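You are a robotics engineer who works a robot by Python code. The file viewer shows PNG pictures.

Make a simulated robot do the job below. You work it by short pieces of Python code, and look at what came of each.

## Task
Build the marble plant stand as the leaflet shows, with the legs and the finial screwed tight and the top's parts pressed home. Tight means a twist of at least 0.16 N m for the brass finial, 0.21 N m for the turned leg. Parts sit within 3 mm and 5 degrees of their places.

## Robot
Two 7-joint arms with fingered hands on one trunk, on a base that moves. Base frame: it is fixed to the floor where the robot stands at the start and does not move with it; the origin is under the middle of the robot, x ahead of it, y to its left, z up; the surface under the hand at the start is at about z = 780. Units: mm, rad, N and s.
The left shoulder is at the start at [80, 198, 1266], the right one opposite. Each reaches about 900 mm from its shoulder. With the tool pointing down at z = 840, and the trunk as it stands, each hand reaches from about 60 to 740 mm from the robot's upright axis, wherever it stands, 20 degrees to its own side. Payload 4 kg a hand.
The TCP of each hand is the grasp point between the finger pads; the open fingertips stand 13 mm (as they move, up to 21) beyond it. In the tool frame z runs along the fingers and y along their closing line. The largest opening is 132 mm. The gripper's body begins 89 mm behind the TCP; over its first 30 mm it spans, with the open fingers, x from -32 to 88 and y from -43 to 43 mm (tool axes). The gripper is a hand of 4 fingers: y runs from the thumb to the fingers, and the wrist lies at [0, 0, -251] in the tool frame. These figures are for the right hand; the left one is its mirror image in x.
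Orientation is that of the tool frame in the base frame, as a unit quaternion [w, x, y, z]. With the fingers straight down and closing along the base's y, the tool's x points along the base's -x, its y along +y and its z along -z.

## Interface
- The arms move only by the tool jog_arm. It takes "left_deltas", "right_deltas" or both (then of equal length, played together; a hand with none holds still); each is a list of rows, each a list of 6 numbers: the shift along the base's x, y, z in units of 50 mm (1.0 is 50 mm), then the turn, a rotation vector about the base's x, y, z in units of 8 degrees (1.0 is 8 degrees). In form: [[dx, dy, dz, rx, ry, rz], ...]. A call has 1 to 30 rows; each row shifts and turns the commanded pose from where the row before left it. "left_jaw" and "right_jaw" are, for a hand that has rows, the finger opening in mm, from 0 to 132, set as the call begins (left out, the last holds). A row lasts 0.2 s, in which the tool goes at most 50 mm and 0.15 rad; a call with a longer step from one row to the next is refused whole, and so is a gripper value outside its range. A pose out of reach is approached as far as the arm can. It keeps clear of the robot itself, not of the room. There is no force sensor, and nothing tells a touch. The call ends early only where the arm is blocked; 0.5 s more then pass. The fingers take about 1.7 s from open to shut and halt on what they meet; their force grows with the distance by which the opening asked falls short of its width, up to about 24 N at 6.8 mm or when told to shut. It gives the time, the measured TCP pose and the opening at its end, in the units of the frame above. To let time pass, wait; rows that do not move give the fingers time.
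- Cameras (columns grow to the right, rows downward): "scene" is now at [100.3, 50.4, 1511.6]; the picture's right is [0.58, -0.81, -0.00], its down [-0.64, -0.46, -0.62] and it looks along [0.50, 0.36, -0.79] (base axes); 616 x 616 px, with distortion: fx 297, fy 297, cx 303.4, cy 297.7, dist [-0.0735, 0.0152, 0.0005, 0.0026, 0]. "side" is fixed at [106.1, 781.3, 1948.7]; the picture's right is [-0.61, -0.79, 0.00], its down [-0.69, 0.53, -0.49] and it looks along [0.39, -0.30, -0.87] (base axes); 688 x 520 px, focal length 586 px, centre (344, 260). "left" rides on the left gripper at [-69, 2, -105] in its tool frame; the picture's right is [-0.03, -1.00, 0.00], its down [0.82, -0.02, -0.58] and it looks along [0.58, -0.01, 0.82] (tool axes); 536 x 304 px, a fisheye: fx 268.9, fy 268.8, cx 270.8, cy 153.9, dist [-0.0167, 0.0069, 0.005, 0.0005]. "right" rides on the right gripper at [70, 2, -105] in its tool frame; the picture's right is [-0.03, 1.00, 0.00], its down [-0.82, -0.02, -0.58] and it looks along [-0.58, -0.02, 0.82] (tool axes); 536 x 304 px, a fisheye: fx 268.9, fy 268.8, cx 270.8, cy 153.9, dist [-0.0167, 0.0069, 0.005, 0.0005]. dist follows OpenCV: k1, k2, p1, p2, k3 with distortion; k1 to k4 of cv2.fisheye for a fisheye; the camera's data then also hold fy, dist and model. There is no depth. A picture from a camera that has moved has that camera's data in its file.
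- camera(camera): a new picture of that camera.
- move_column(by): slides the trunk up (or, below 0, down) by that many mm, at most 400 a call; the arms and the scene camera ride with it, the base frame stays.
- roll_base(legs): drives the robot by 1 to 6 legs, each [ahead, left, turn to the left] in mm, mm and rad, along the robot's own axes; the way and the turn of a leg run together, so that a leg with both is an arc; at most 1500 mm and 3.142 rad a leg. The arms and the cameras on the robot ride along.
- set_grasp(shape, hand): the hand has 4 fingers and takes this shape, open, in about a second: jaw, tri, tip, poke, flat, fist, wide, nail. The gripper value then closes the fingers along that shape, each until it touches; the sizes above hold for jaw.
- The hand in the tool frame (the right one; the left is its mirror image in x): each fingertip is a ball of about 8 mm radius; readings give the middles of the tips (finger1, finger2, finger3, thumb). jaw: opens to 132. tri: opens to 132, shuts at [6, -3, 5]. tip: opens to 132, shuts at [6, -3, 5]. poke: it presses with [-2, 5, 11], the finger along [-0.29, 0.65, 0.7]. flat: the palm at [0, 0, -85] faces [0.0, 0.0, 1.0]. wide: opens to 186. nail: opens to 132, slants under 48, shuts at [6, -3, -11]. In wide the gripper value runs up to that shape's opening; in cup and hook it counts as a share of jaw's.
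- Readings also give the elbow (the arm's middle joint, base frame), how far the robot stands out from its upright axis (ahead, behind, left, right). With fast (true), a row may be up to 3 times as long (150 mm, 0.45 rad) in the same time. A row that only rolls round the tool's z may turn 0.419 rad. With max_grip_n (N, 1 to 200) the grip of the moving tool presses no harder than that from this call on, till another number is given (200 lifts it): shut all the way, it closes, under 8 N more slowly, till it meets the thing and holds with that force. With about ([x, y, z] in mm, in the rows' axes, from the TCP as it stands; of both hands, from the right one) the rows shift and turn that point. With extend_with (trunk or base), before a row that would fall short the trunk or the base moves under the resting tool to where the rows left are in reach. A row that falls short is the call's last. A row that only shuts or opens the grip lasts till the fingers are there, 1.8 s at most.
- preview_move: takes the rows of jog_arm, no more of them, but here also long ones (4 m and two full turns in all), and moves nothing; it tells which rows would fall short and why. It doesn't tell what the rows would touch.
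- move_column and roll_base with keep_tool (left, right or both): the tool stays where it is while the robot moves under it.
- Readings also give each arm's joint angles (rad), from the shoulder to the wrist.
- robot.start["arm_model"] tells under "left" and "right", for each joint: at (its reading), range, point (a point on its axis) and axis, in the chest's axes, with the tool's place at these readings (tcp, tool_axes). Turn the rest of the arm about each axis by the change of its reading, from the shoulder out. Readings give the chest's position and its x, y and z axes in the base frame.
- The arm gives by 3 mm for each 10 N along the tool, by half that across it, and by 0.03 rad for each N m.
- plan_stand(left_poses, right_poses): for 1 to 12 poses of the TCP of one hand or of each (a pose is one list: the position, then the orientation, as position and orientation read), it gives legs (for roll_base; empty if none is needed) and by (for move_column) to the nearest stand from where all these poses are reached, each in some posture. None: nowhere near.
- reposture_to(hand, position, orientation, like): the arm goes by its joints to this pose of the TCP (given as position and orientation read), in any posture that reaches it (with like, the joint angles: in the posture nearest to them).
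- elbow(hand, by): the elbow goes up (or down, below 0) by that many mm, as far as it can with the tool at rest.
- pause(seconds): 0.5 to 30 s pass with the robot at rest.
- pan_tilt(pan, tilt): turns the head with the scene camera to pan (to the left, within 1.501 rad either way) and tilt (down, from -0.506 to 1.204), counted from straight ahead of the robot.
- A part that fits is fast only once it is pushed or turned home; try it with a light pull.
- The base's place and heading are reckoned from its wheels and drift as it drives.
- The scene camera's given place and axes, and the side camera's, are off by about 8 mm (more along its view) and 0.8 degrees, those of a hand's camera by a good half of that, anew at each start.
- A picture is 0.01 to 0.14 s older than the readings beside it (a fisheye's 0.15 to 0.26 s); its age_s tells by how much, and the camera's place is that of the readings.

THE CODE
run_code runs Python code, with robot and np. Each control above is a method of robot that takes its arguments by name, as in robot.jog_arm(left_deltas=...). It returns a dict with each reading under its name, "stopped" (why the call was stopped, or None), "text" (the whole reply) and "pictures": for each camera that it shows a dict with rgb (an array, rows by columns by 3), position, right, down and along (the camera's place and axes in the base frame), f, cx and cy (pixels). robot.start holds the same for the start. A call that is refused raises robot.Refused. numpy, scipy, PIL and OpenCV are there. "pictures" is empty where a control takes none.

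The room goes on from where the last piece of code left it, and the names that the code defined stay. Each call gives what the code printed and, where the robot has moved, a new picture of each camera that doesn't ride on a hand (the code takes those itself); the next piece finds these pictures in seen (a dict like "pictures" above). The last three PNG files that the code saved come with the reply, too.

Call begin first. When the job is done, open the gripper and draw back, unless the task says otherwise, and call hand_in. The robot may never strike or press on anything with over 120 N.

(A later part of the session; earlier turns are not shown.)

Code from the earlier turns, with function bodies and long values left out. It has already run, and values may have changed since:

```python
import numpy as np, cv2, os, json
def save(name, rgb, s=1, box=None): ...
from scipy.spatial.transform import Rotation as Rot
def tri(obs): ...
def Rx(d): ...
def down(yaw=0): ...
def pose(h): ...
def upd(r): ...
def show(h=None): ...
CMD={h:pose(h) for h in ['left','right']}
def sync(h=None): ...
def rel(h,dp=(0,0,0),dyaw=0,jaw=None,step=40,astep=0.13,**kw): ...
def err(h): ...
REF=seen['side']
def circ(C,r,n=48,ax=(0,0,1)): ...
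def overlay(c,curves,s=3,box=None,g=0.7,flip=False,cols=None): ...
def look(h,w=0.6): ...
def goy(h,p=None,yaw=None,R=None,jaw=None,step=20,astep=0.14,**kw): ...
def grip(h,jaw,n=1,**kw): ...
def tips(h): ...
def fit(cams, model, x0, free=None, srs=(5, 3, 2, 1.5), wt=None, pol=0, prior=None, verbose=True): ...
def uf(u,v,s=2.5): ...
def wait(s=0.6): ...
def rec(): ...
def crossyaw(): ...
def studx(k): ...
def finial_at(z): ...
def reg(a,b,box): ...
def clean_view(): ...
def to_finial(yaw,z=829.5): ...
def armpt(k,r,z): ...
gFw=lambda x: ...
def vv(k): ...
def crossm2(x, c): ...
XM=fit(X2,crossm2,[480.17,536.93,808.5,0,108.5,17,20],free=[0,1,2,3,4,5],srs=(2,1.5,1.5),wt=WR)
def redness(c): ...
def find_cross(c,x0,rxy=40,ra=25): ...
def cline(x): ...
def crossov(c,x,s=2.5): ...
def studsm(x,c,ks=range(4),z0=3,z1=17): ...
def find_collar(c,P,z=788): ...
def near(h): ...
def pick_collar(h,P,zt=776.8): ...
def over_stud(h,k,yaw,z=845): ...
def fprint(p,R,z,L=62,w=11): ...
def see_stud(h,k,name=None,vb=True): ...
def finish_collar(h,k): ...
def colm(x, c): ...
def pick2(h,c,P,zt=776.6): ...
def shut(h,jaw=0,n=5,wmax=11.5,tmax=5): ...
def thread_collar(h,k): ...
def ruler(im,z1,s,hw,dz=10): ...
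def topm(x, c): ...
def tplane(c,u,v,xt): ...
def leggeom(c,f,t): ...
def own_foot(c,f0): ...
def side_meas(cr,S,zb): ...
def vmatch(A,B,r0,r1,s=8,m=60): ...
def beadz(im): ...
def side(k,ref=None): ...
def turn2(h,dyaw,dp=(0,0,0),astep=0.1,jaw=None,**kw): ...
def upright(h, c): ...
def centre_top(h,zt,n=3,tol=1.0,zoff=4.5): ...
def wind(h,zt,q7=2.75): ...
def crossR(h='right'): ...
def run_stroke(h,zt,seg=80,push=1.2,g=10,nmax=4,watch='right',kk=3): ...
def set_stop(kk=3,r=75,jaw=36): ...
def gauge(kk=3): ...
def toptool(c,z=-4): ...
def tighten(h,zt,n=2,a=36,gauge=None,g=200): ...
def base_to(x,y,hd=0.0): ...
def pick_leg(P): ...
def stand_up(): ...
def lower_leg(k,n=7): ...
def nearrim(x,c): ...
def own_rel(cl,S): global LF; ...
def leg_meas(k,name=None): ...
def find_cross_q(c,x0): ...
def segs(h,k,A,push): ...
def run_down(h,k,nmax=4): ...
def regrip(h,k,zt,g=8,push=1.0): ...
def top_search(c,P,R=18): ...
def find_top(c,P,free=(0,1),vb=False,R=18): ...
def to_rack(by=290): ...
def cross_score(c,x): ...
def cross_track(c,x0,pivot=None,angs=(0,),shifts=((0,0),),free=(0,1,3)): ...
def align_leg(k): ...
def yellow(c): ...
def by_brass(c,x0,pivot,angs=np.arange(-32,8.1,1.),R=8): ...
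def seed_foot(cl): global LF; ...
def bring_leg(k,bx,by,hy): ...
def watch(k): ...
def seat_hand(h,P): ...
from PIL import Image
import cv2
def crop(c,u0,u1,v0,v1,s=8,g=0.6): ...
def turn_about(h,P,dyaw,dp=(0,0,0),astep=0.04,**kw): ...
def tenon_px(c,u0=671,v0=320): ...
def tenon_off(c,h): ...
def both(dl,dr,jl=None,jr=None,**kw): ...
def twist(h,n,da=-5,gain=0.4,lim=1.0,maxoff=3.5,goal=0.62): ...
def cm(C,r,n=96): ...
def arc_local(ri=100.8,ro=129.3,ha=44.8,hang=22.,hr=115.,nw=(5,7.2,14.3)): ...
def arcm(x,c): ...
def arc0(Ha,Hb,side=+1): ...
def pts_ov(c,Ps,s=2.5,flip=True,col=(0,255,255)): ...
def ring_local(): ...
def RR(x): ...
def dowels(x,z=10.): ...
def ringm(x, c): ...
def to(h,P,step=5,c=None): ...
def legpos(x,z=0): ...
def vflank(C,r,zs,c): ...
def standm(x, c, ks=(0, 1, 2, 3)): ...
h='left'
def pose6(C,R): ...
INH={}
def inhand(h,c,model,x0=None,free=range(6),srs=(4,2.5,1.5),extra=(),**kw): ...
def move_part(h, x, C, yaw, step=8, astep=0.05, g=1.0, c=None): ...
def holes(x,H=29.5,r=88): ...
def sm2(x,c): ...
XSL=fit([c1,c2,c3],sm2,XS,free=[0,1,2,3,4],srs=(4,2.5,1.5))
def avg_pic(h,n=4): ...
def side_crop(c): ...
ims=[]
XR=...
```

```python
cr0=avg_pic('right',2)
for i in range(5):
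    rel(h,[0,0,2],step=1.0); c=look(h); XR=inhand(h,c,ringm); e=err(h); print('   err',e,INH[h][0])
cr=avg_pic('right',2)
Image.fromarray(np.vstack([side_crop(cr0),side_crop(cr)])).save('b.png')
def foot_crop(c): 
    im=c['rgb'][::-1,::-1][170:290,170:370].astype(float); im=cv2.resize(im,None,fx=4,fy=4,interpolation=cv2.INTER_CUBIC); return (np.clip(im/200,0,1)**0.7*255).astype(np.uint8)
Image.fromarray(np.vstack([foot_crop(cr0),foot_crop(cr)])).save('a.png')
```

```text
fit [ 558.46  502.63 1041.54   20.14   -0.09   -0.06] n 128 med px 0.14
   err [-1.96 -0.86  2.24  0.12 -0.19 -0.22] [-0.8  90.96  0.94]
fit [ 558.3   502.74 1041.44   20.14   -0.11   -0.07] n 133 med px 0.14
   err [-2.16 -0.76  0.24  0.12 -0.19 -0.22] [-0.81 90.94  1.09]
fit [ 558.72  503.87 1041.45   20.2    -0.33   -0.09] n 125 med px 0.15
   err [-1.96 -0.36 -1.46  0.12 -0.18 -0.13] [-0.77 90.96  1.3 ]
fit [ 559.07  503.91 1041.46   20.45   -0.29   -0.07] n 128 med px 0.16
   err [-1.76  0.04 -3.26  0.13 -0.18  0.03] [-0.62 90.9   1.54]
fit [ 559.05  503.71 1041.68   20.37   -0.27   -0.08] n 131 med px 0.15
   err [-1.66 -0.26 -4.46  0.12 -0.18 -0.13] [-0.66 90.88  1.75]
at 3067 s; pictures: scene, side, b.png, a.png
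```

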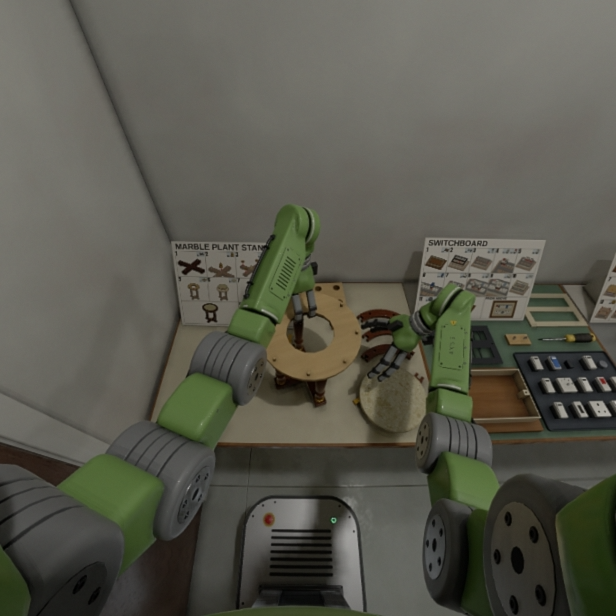

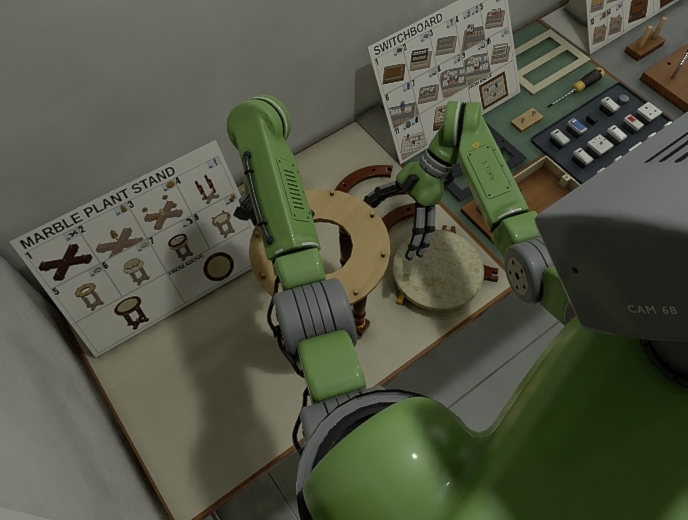

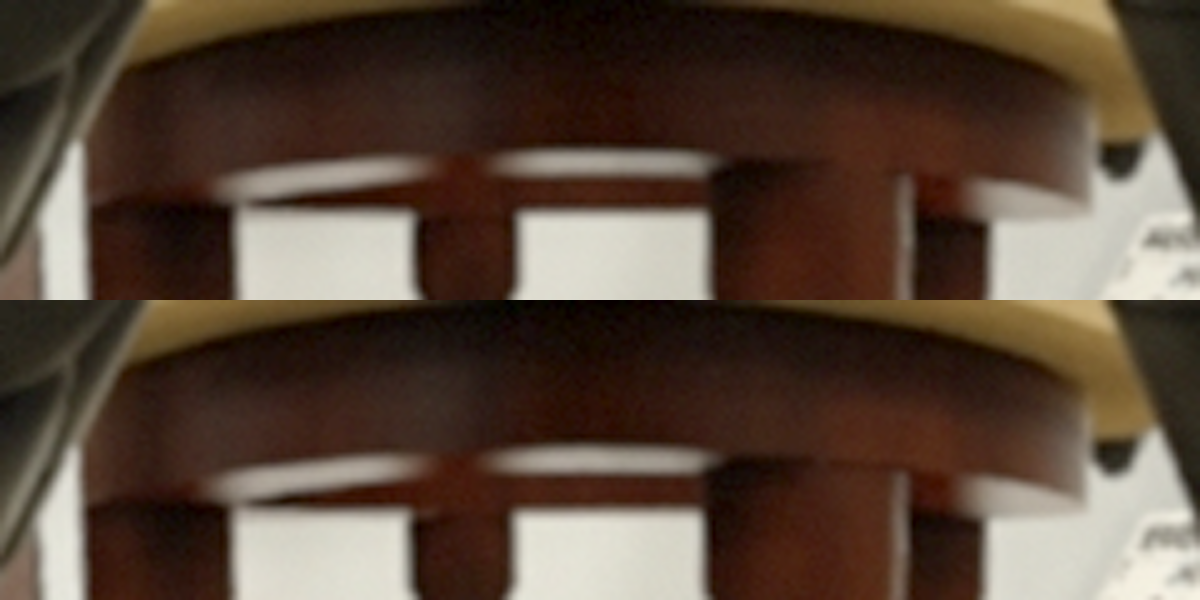

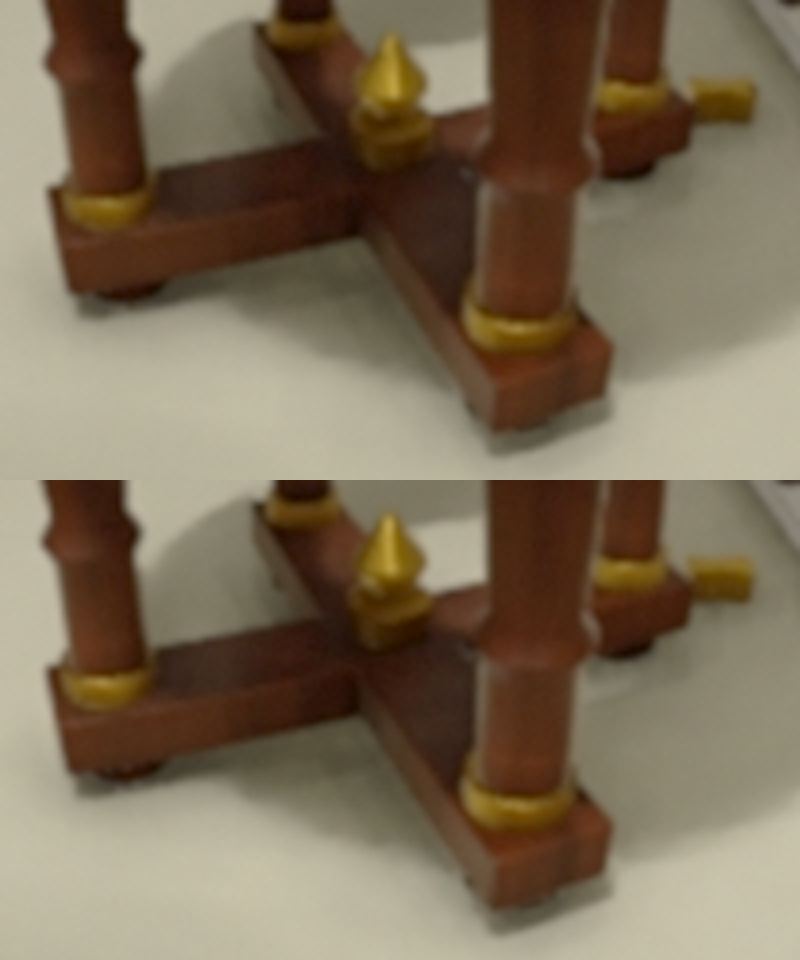

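```python
rel(h,[0,0,-4],step=1.0); wait(0.3); print(err(h))
grip(h,75); grip(h,92); wait(0.4); c=look(h); XR=fit([c],ringm,XR); 
rel(h,[0,0,36],step=5); grip(h,0,max_grip_n=200); wait(0.6); sync(h)
c=look(h); XR=fit([c],ringm,XR,srs=(5,3,2,1.5)); save('a.png',pts_ov(c,[ringm(XR,c)[0]]))
def press(h,ztouch,F=32,step=2.0,maxd=16):
    # from just above the touch height down until the lag tells of F newtons; back up again
    sync(h); z0=pose(h)[0][2]; log=[]
    rel(h,[0,0,ztouch+1.5-z0],step=3); wait(0.3); e0=err(h)[2]; d=0
    while d<maxd+F/3.3:
        s=3.0 if d<F/3.3 else step
        rel(h,[0,0,-s],step=1.5); d+=s; wait(0.2); f=(err(h)[2]-e0)*3.3; log.append((round(pose(h)[0][2],1),round(f)))
        if f>F-2: break
    print('press',log); return log
def up(h,z,step=4): rel(h,[0,0,z-CMD[h][0][2]],step=step)
def rp(a,r): return np.array([XR[0]+r*np.cos(np.radians(XR[3]+a)),XR[1]+r*np.sin(np.radians(XR[3]+a))])
goy(h,[*rp(0,76),1068],110.2,step=6); press(h,XR[2]+14.3); cr=look('right',0); ims=[side_crop(cr)]; up(h,1068)
c=look(h); fit([c],ringm,XR)
Image.fromarray(np.vstack(ims)).save('b.png')
```

```text
[-1.76 -0.16 -0.66 -0.03 -0.21  0.03]
fit [ 558.89  503.74 1040.96   20.44   -0.11   -0.14] n 144 med px 0.14
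fit [ 558.12  503.14 1040.81   20.37   -0.08   -0.16] n 117 med px 0.13
press [(np.float64(1057.0), 9), (np.float64(1057.0), 18), (np.float64(1056.9), 28), (np.float64(1056.1), 35)]
fit [ 558.68  503.49 1041.14   20.21   -0.08   -0.11] n 128 med px 0.13
at 3094 s; pictures: scene, side, a.png, b.png
```

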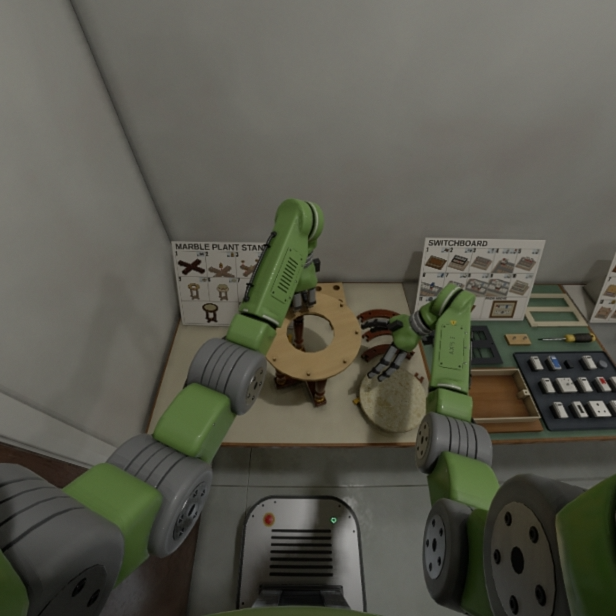

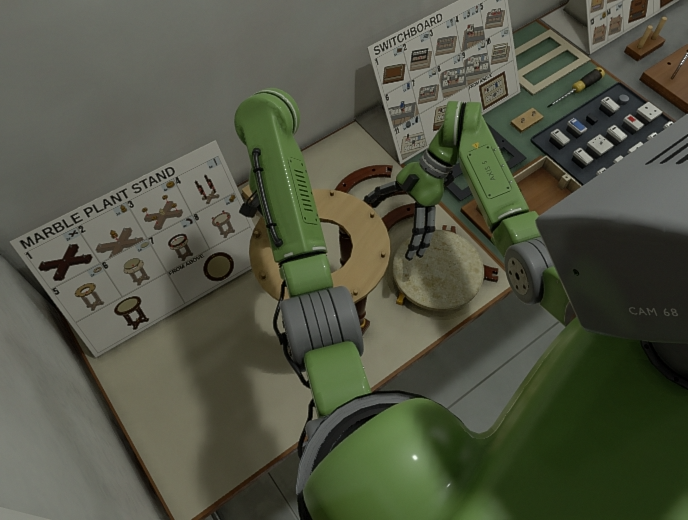

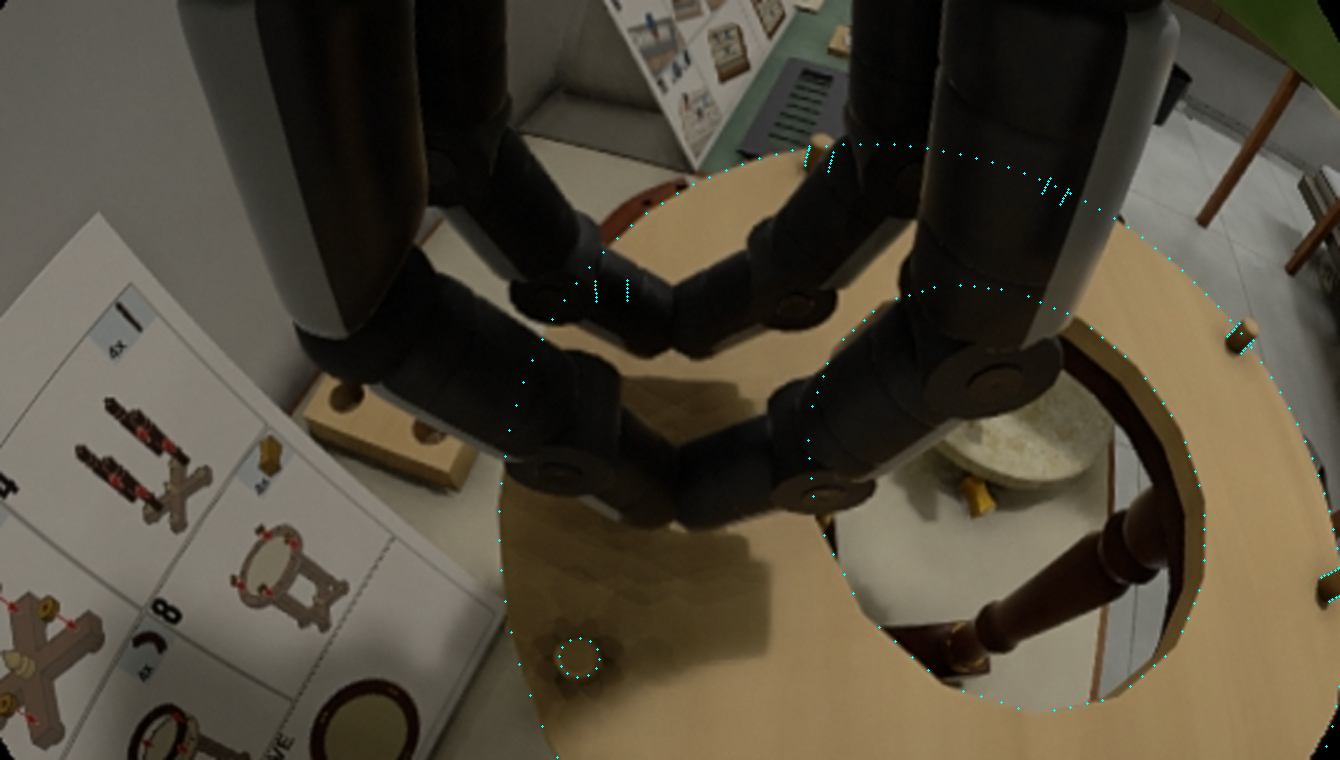

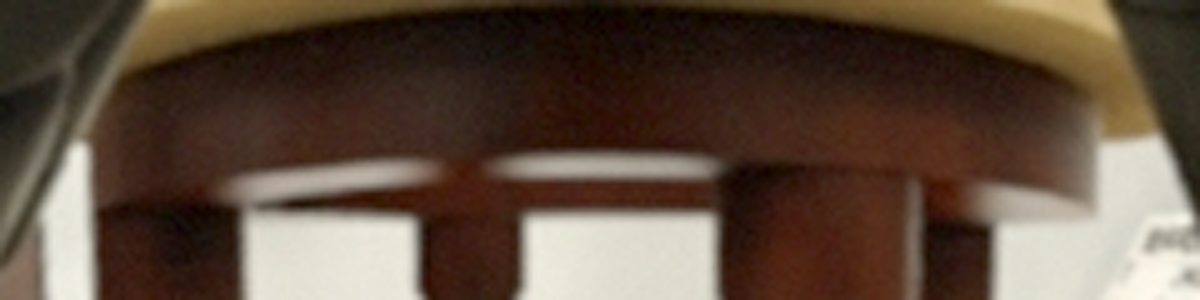

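```python
ims=[]
for a,yw in ((90,200.2),(180,110.2),(270,200.2)):
    goy(h,[*rp(a,76),1068],yw,step=8,astep=0.12); c=look(h); x=fit([c],ringm,XR,free=[0,1,2,3],srs=(5,3,2,1.5))
    d=np.array([x[0]-XR[0],x[1]-XR[1]])+rp(a,76)-c['kp'][:2]; rel(h,[*d,0],step=3)
    press(h,x[2]+15); cr=look('right',0); ims.append(side_crop(cr)); up(h,1068)
c=look(h); XR=fit([c],ringm,XR,srs=(5,3,2,1.5)); save('a.png',pts_ov(c,[ringm(XR,c)[0]]))
Image.fromarray(np.vstack(ims)).save('b.png'); show()
```

```text
fit [ 558.46  502.9  1040.18   20.27   -0.08   -0.16] n 131 med px 0.20
press [(np.float64(1056.3), 10), (np.float64(1056.2), 19), (np.float64(1056.2), 29), (np.float64(1056.1), 39)]
fit [ 559.37  503.44 1041.32   20.44   -0.08   -0.16] n 117 med px 0.17
press [(np.float64(1056.3), 0), (np.float64(1056.2), 9), (np.float64(1056.1), 19), (np.float64(1056.0), 28), (np.float64(1056.0), 35)]
fit [ 559.12  502.31 1041.77   20.4    -0.08   -0.16] n 124 med px 0.16
press [(np.float64(1057.5), 9), (np.float64(1057.4), 18), (np.float64(1057.3), 28), (np.float64(1057.2), 38)]
fit [ 558.8   502.76 1041.95   20.41    0.07   -0.03] n 127 med px 0.13
left [ 583.4  430.2 1069.4] yaw -160.0 z [0.002, 0.0, -1.0] w 0.0 jaw q [-0.56, 0.45, 0.77, 0.68, 2.21, 2.43, 1.55]
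right [557.7 329.4 948.8] yaw 89.9 z [-0.001, 0.561, -0.828] w 131.5 jaw q [0.31, 0.1, 0.56, 1.04, 2.86, 2.34, -1.05]
base [44.5, 522.4, -0.001] chest [44.6, 523.0, 1432.0] t 3133.4 out [599.0, 275.0, 290.0, 396.0]
at 3133 s; pictures: scene, side, a.png, b.png
```

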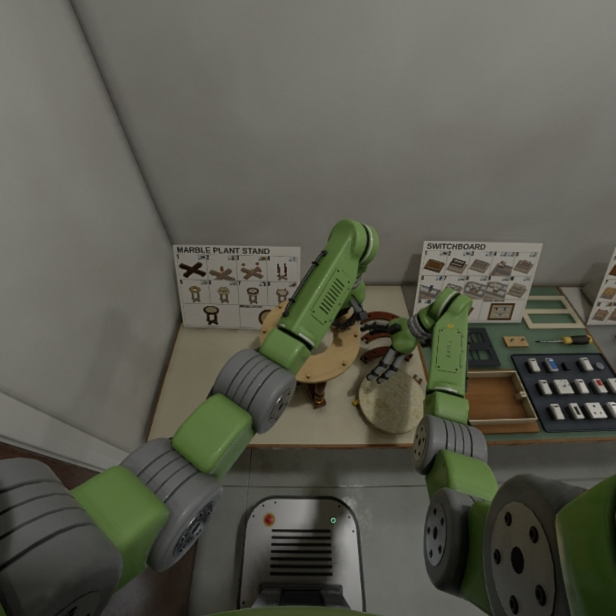

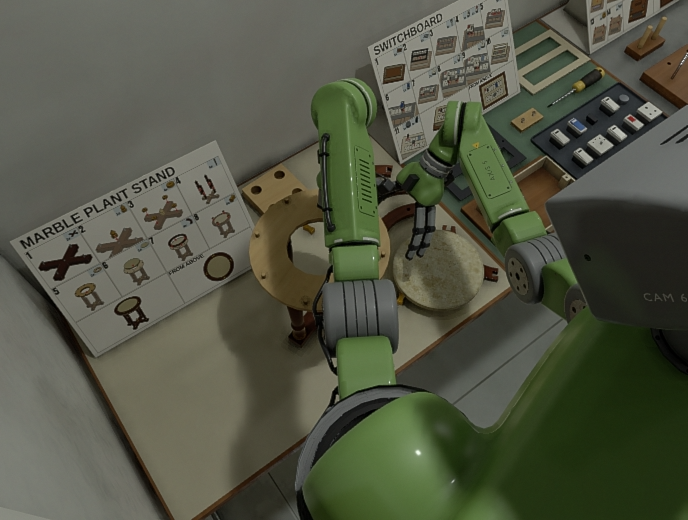

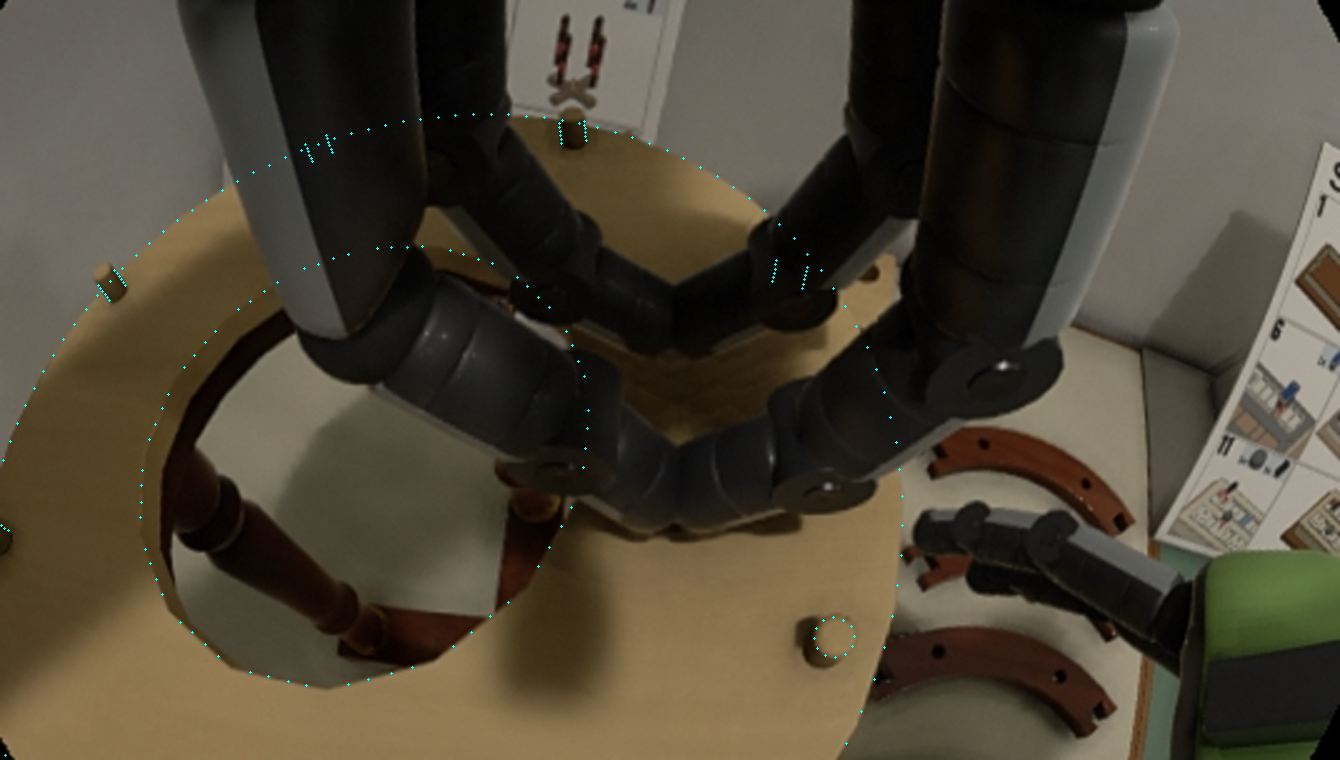

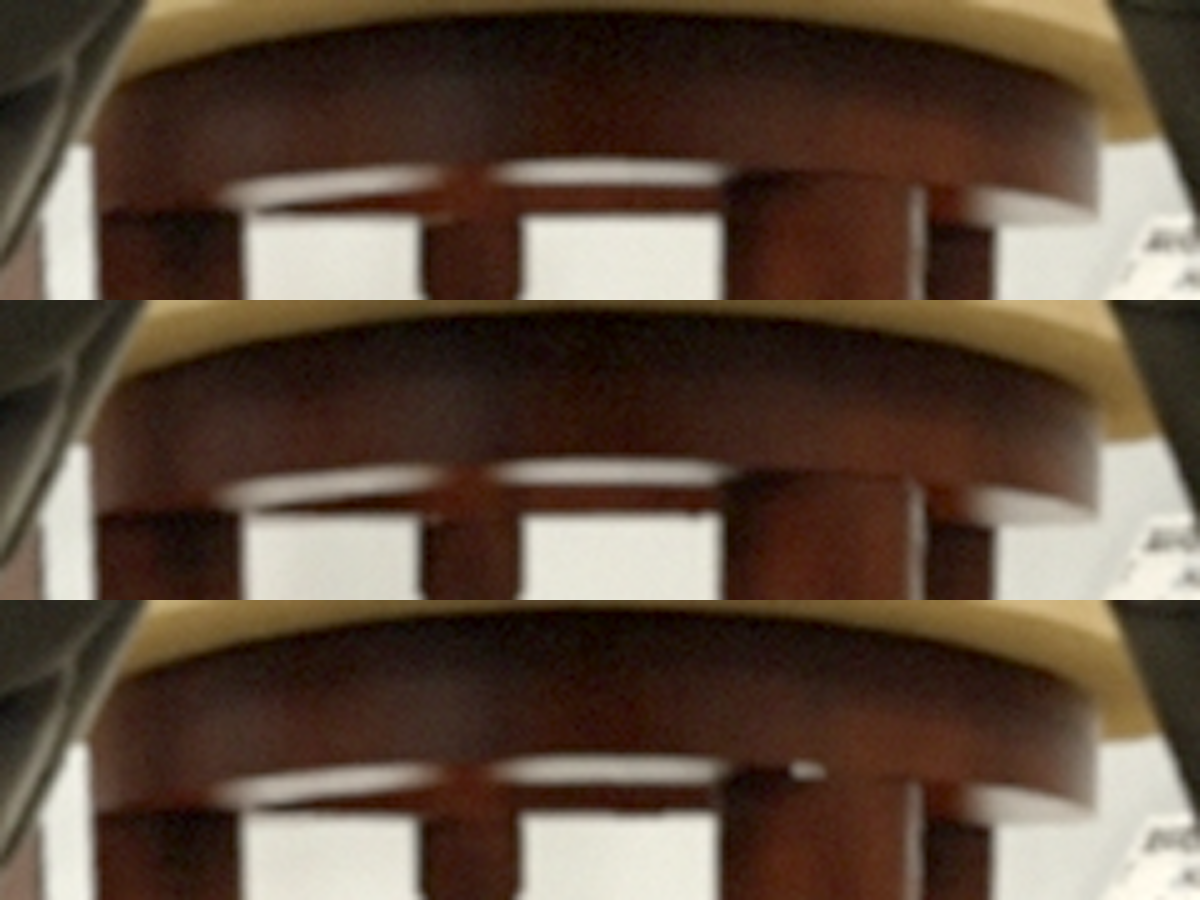

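```python
goy('left',[520,620,1075],135,step=12,astep=0.12)
h='right'
goy(h,[559,290,960],R=Rx(20)@down(90),step=8,astep=0.08)
goy(h,[540,200,960],135,step=10,astep=0.1); goy(h,[560,175,900],135,step=10)
MC=[look(h)]; save('a.png',overlay(MC[0],[circ([476,258,820],100)],2.5,flip=True))
goy(h,[600,135,850],135,step=8)
MC.append(look(h)); save('b.png',overlay(MC[1],[],2.5,flip=True)); show()
```

```text
left [ 519.4  623.4 1074.2] yaw 135.3 z [0.001, -0.003, -1.0] w 0.0 jaw q [-0.24, -0.36, 1.57, 0.74, 2.13, 2.54, 0.02]
right [600.3 133.6 849.5] yaw 134.8 z [-0.001, 0.007, -1.0] w 131.5 jaw q [0.38, 0.46, 0.32, 0.63, 2.63, 1.69, -1.68]
base [44.5, 522.4, -0.001] chest [44.2, 523.8, 1431.8] t 3147.6 out [637.0, 275.0, 279.0, 467.0]
at 3148 s; pictures: scene, side, a.png, b.png
```

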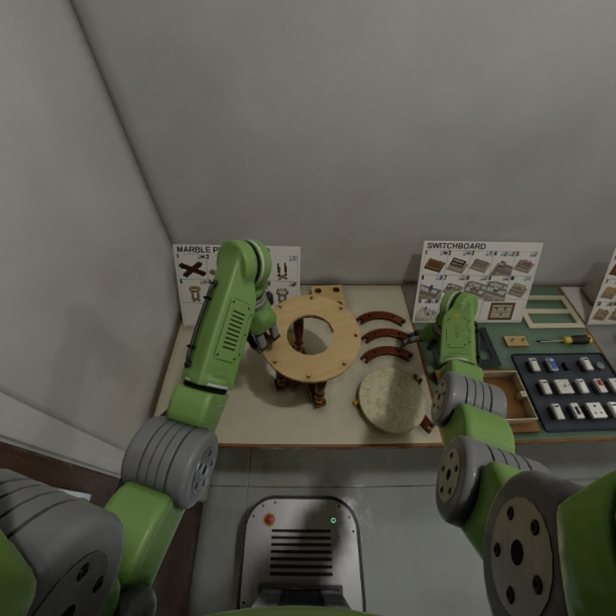

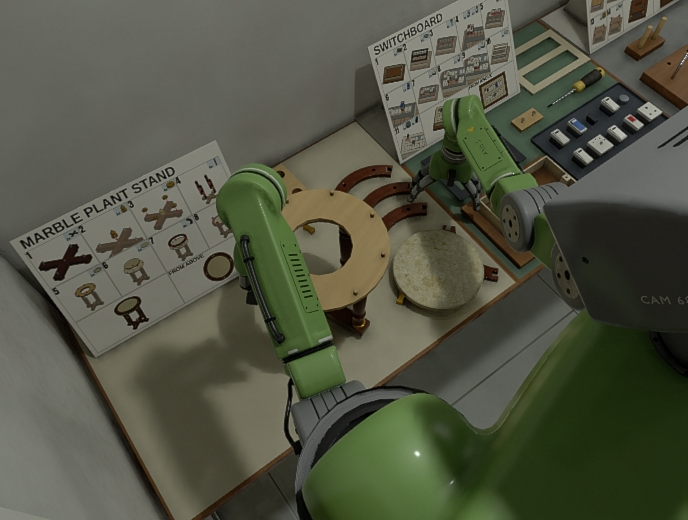

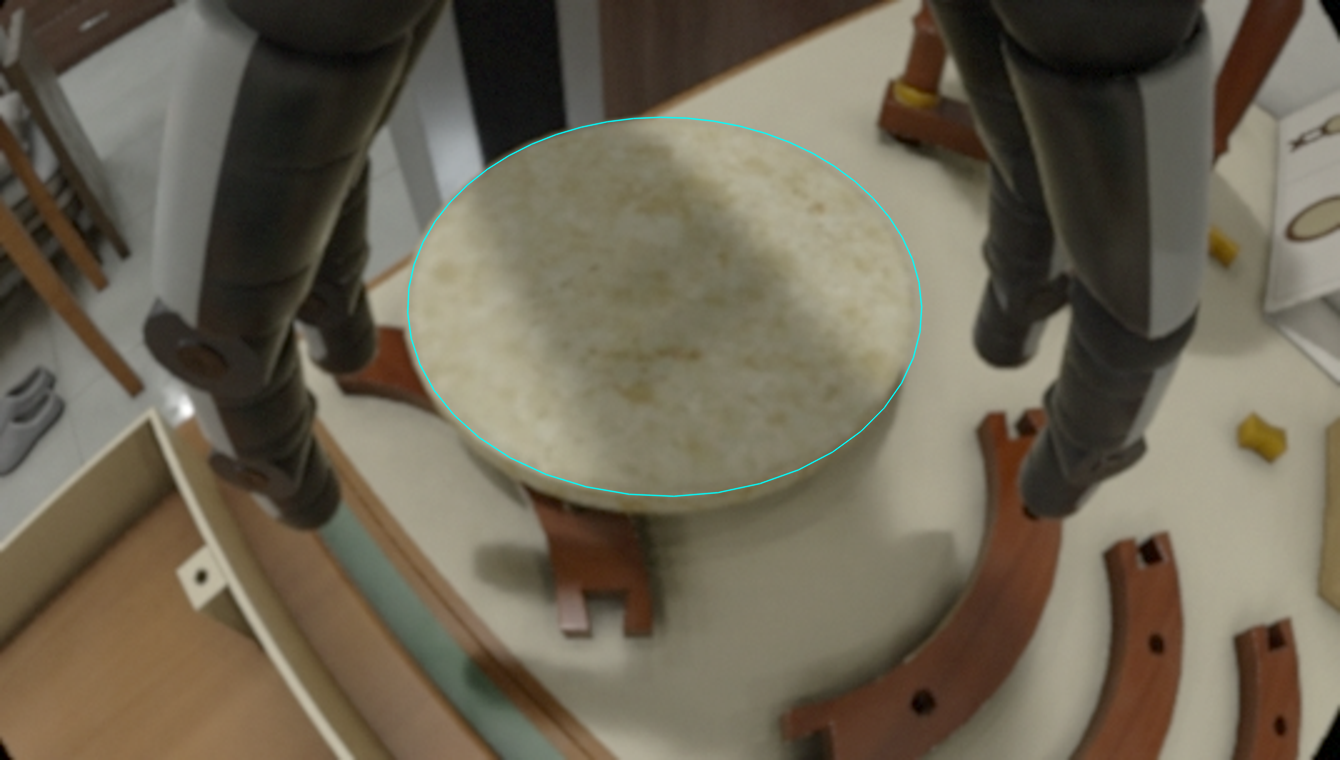

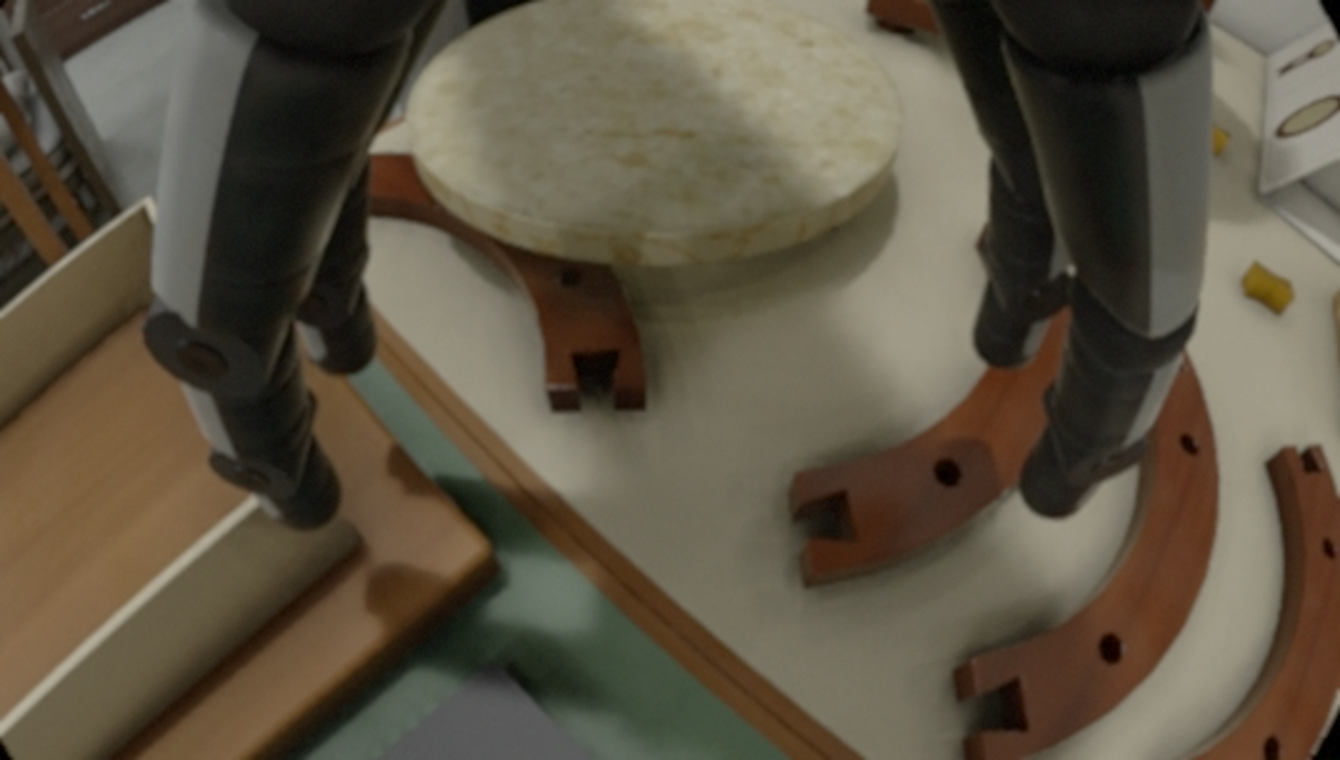

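```python
print(err('right'),np.round(tips('right'),1).tolist())
rel('right',[0,0,70],step=6); c=look('right')
P,e=tri([(MC[1],*uf(152,203)),(MC[0],*uf(153,412))]); print('box corner',P,e)
s=upd(robot.pause(seconds=0.5)); sd=robot.camera(camera='side')['pictures']['side']['rgb']
ref=REF['rgb'] if isinstance(REF,dict) else REF
A=np.hstack([cv2.resize(np.ascontiguousarray(i[90:290,400:620]),None,fx=3,fy=3,interpolation=cv2.INTER_CUBIC) for i in (ref,sd)]); Image.fromarray(A).save('a.png')
def marm(x,c):
    # x=[cx,cy,ztop,0,rx,ry,R,thickness]
    R=RR(x); P,T=cm([0,0,0],x[6],120); P=P@R.T+x[:3]; T=T@R.T; cp=np.array(c['position'])
    k=((P-x[:3])@(cp-x[:3])-x[6]**2)/np.linalg.norm(cp-P,axis=1)/x[6]>0.25
    return np.vstack([P,P[k]-x[7]*R[:,2]]),np.vstack([T,T[k]])
MC.append(c)
XM=fit(MC,marm,[476,258,820,0,0,0,100,14],free=[0,1,2,6,7],srs=(4,3,2,1.5))
save('b.png',pts_ov(MC[1],[marm(XM,MC[1])[0]])); save('c.png',pts_ov(c,[marm(XM,c)[0]]))
```

```text
[ 0.3  -1.4  -0.5   0.41  0.08 -0.18] [[18.0, 74.2, 5.0], [-17.2, 74.8, 5.3], [-17.5, -73.8, 5.4], [19.1, -74.2, 5.5]]
box corner [397.61  68.98 832.09] [0.2091663101632958, 0.20916631016334328]
Traceback (most recent call last):
  File "code243", line 13, in <module>
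    XM=fit(MC,marm,[476,258,820,0,0,0,100,14],free=[0,1,2,6,7],srs=(4,3,2,1.5))
  File "code35", line 44, in fit
    s=least_squares(f,x[free],loss='cauchy',f_scale=max(0.3,sr/5)); x[free]=s.x
  File "code35", line 41, in f
    P,T=model(xx,c); out.append((((proj(c,P)-q)*n).sum(1)*np.minimum(e/0.06,1))[ok])
                                   ~~~~~~~~~^~
ValueError: operands could not be broadcast together with shapes (151,2) (150,2)
at 3151 s; pictures: scene, side, a.png
```

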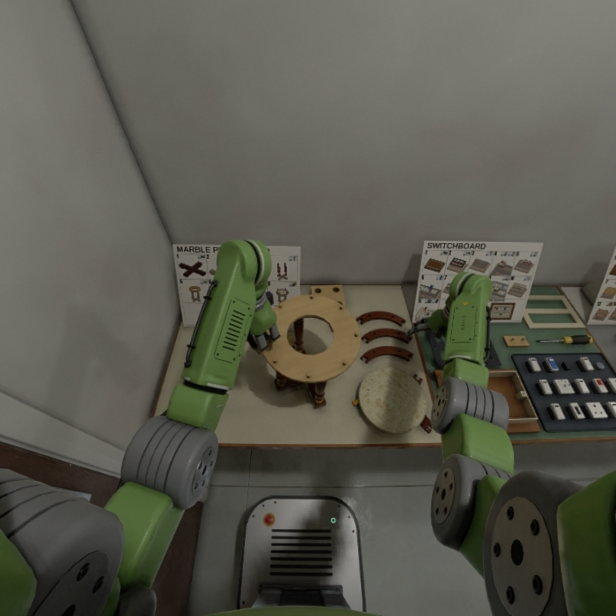

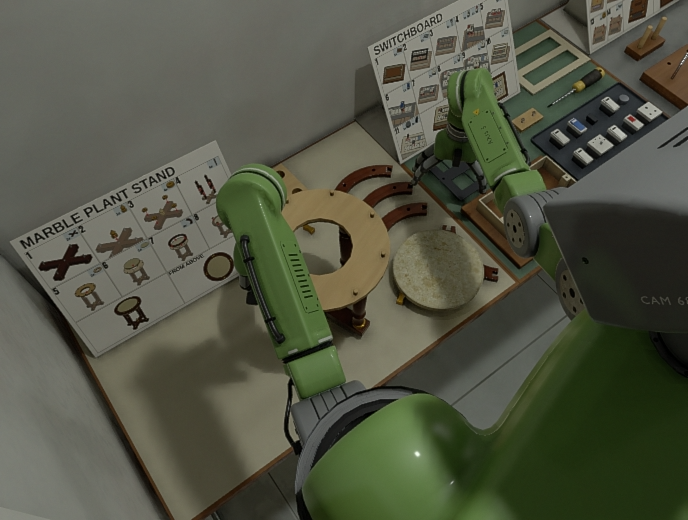

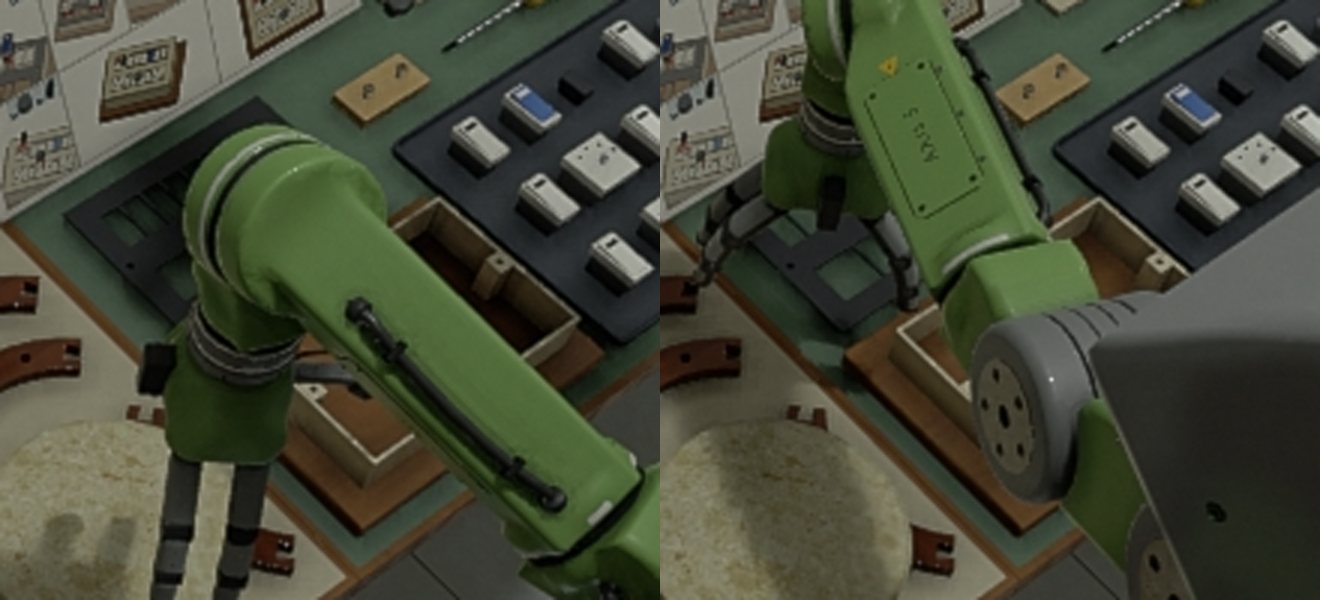

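```python
def marm(x,c):
    R=RR(x); P,T=cm([0,0,0],x[6],120); cp=np.array(c['position']); a=np.arctan2(cp[1]-x[1],cp[0]-x[0])-np.radians(x[3])
    t=a+np.linspace(-0.6,0.6,30)[:,None]; Pb=np.hstack([x[6]*np.cos(t),x[6]*np.sin(t),-x[7]+0*t]); Tb=np.hstack([-np.sin(t),np.cos(t),0*t])
    if not ('nobot' in c): P=np.vstack([P,Pb]); T=np.vstack([T,Tb])
    return P@R.T+x[:3],T@R.T
XM=fit(MC,marm,[476,258,820,0,0,0,100,14],free=[0,1,2,6,7],srs=(4,3,2,1.5))
save('b.png',pts_ov(MC[1],[marm(XM,MC[1])[0]])); save('c.png',pts_ov(MC[2],[marm(XM,MC[2])[0]]))
def quat(R): q=Rot.from_matrix(R).as_quat(); return [float(q[3]),float(q[0]),float(q[1]),float(q[2])]
def hp(C,a,z,r=126): 
    e=np.array([np.cos(np.radians(a)),np.sin(np.radians(a))]); return [*map(float,np.array(C)+r*e),z,*quat(down(a))],[*map(float,np.array(C)-r*e),z,*quat(down(a))]
W=[hp([476,258],135,816),hp([476,238],135,1072),hp([517,370],122,1072),hp([558,503],110.3,1072),hp([558,503],110.3,1052)]
r=robot.plan_stand(left_poses=[w[0] for w in W],right_poses=[w[1] for w in W]); print(r['text'][:600])
```

```text
fit [472.74 257.59 817.22   0.     0.     0.   100.65  12.44] n 339 med px 0.32
legs: [[75.0, -75.0, 0.0]]
by: 0.0
at 3151 s; pictures: scene, side, b.png, c.png
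```

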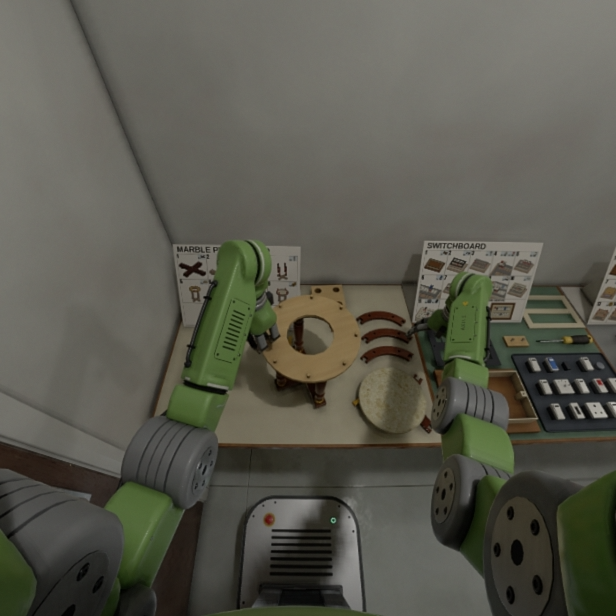

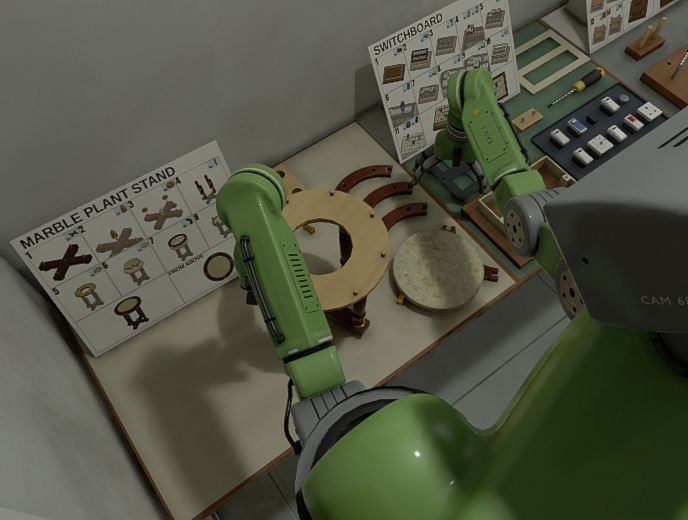

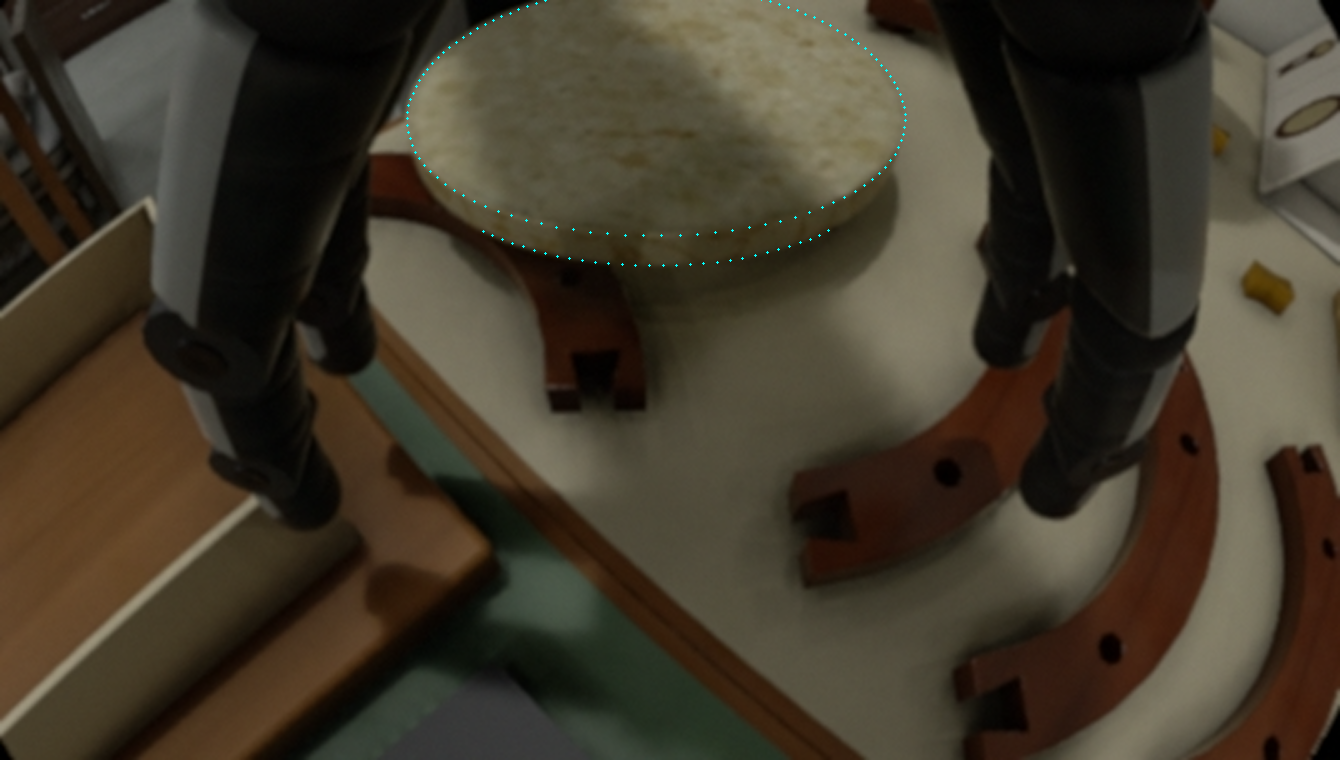

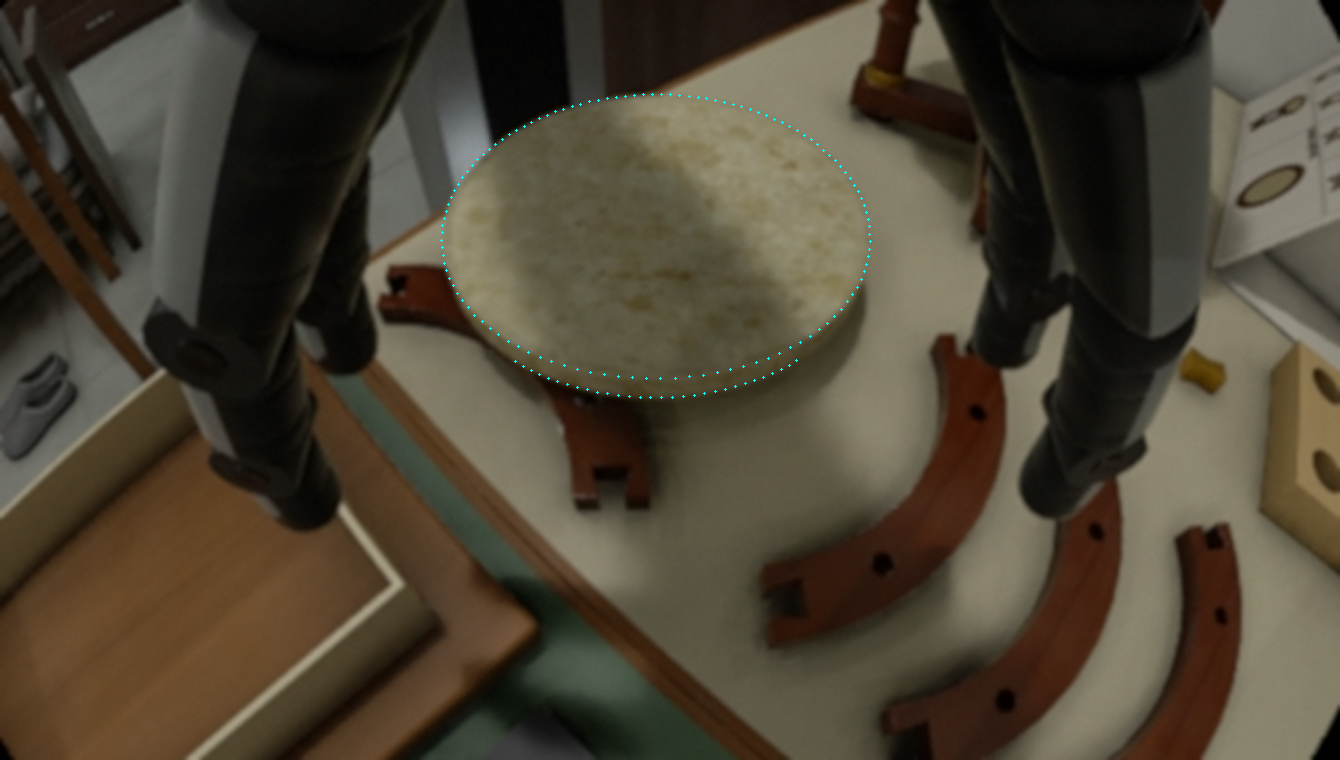

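```python
goy('right',[580,260,950],135,jaw=30,step=12); goy('left',[540,730,1080],135,jaw=30,step=12)
base_to(-5,400); sync(); show()
```

```text
base [-4.7, 403.4, 0.002] None
left [ 488.9  609.9 1080.9] yaw 135.4 z [0.003, -0.003, -1.0] w 30.1 jaw q [0.03, -0.31, 1.58, 0.68, 2.13, 2.54, -0.25]
right [529.7 137.8 946.7] yaw 134.8 z [-0.002, 0.01, -1.0] w 30.0 jaw q [0.15, 0.04, 0.78, 0.95, 2.35, 2.22, -1.72]
base [-4.7, 403.4, 0.002] chest [-8.0, 400.3, 1427.4] t 3158.7 out [610.0, 275.0, 278.0, 343.0]
at 3159 s; pictures: scene, side
```

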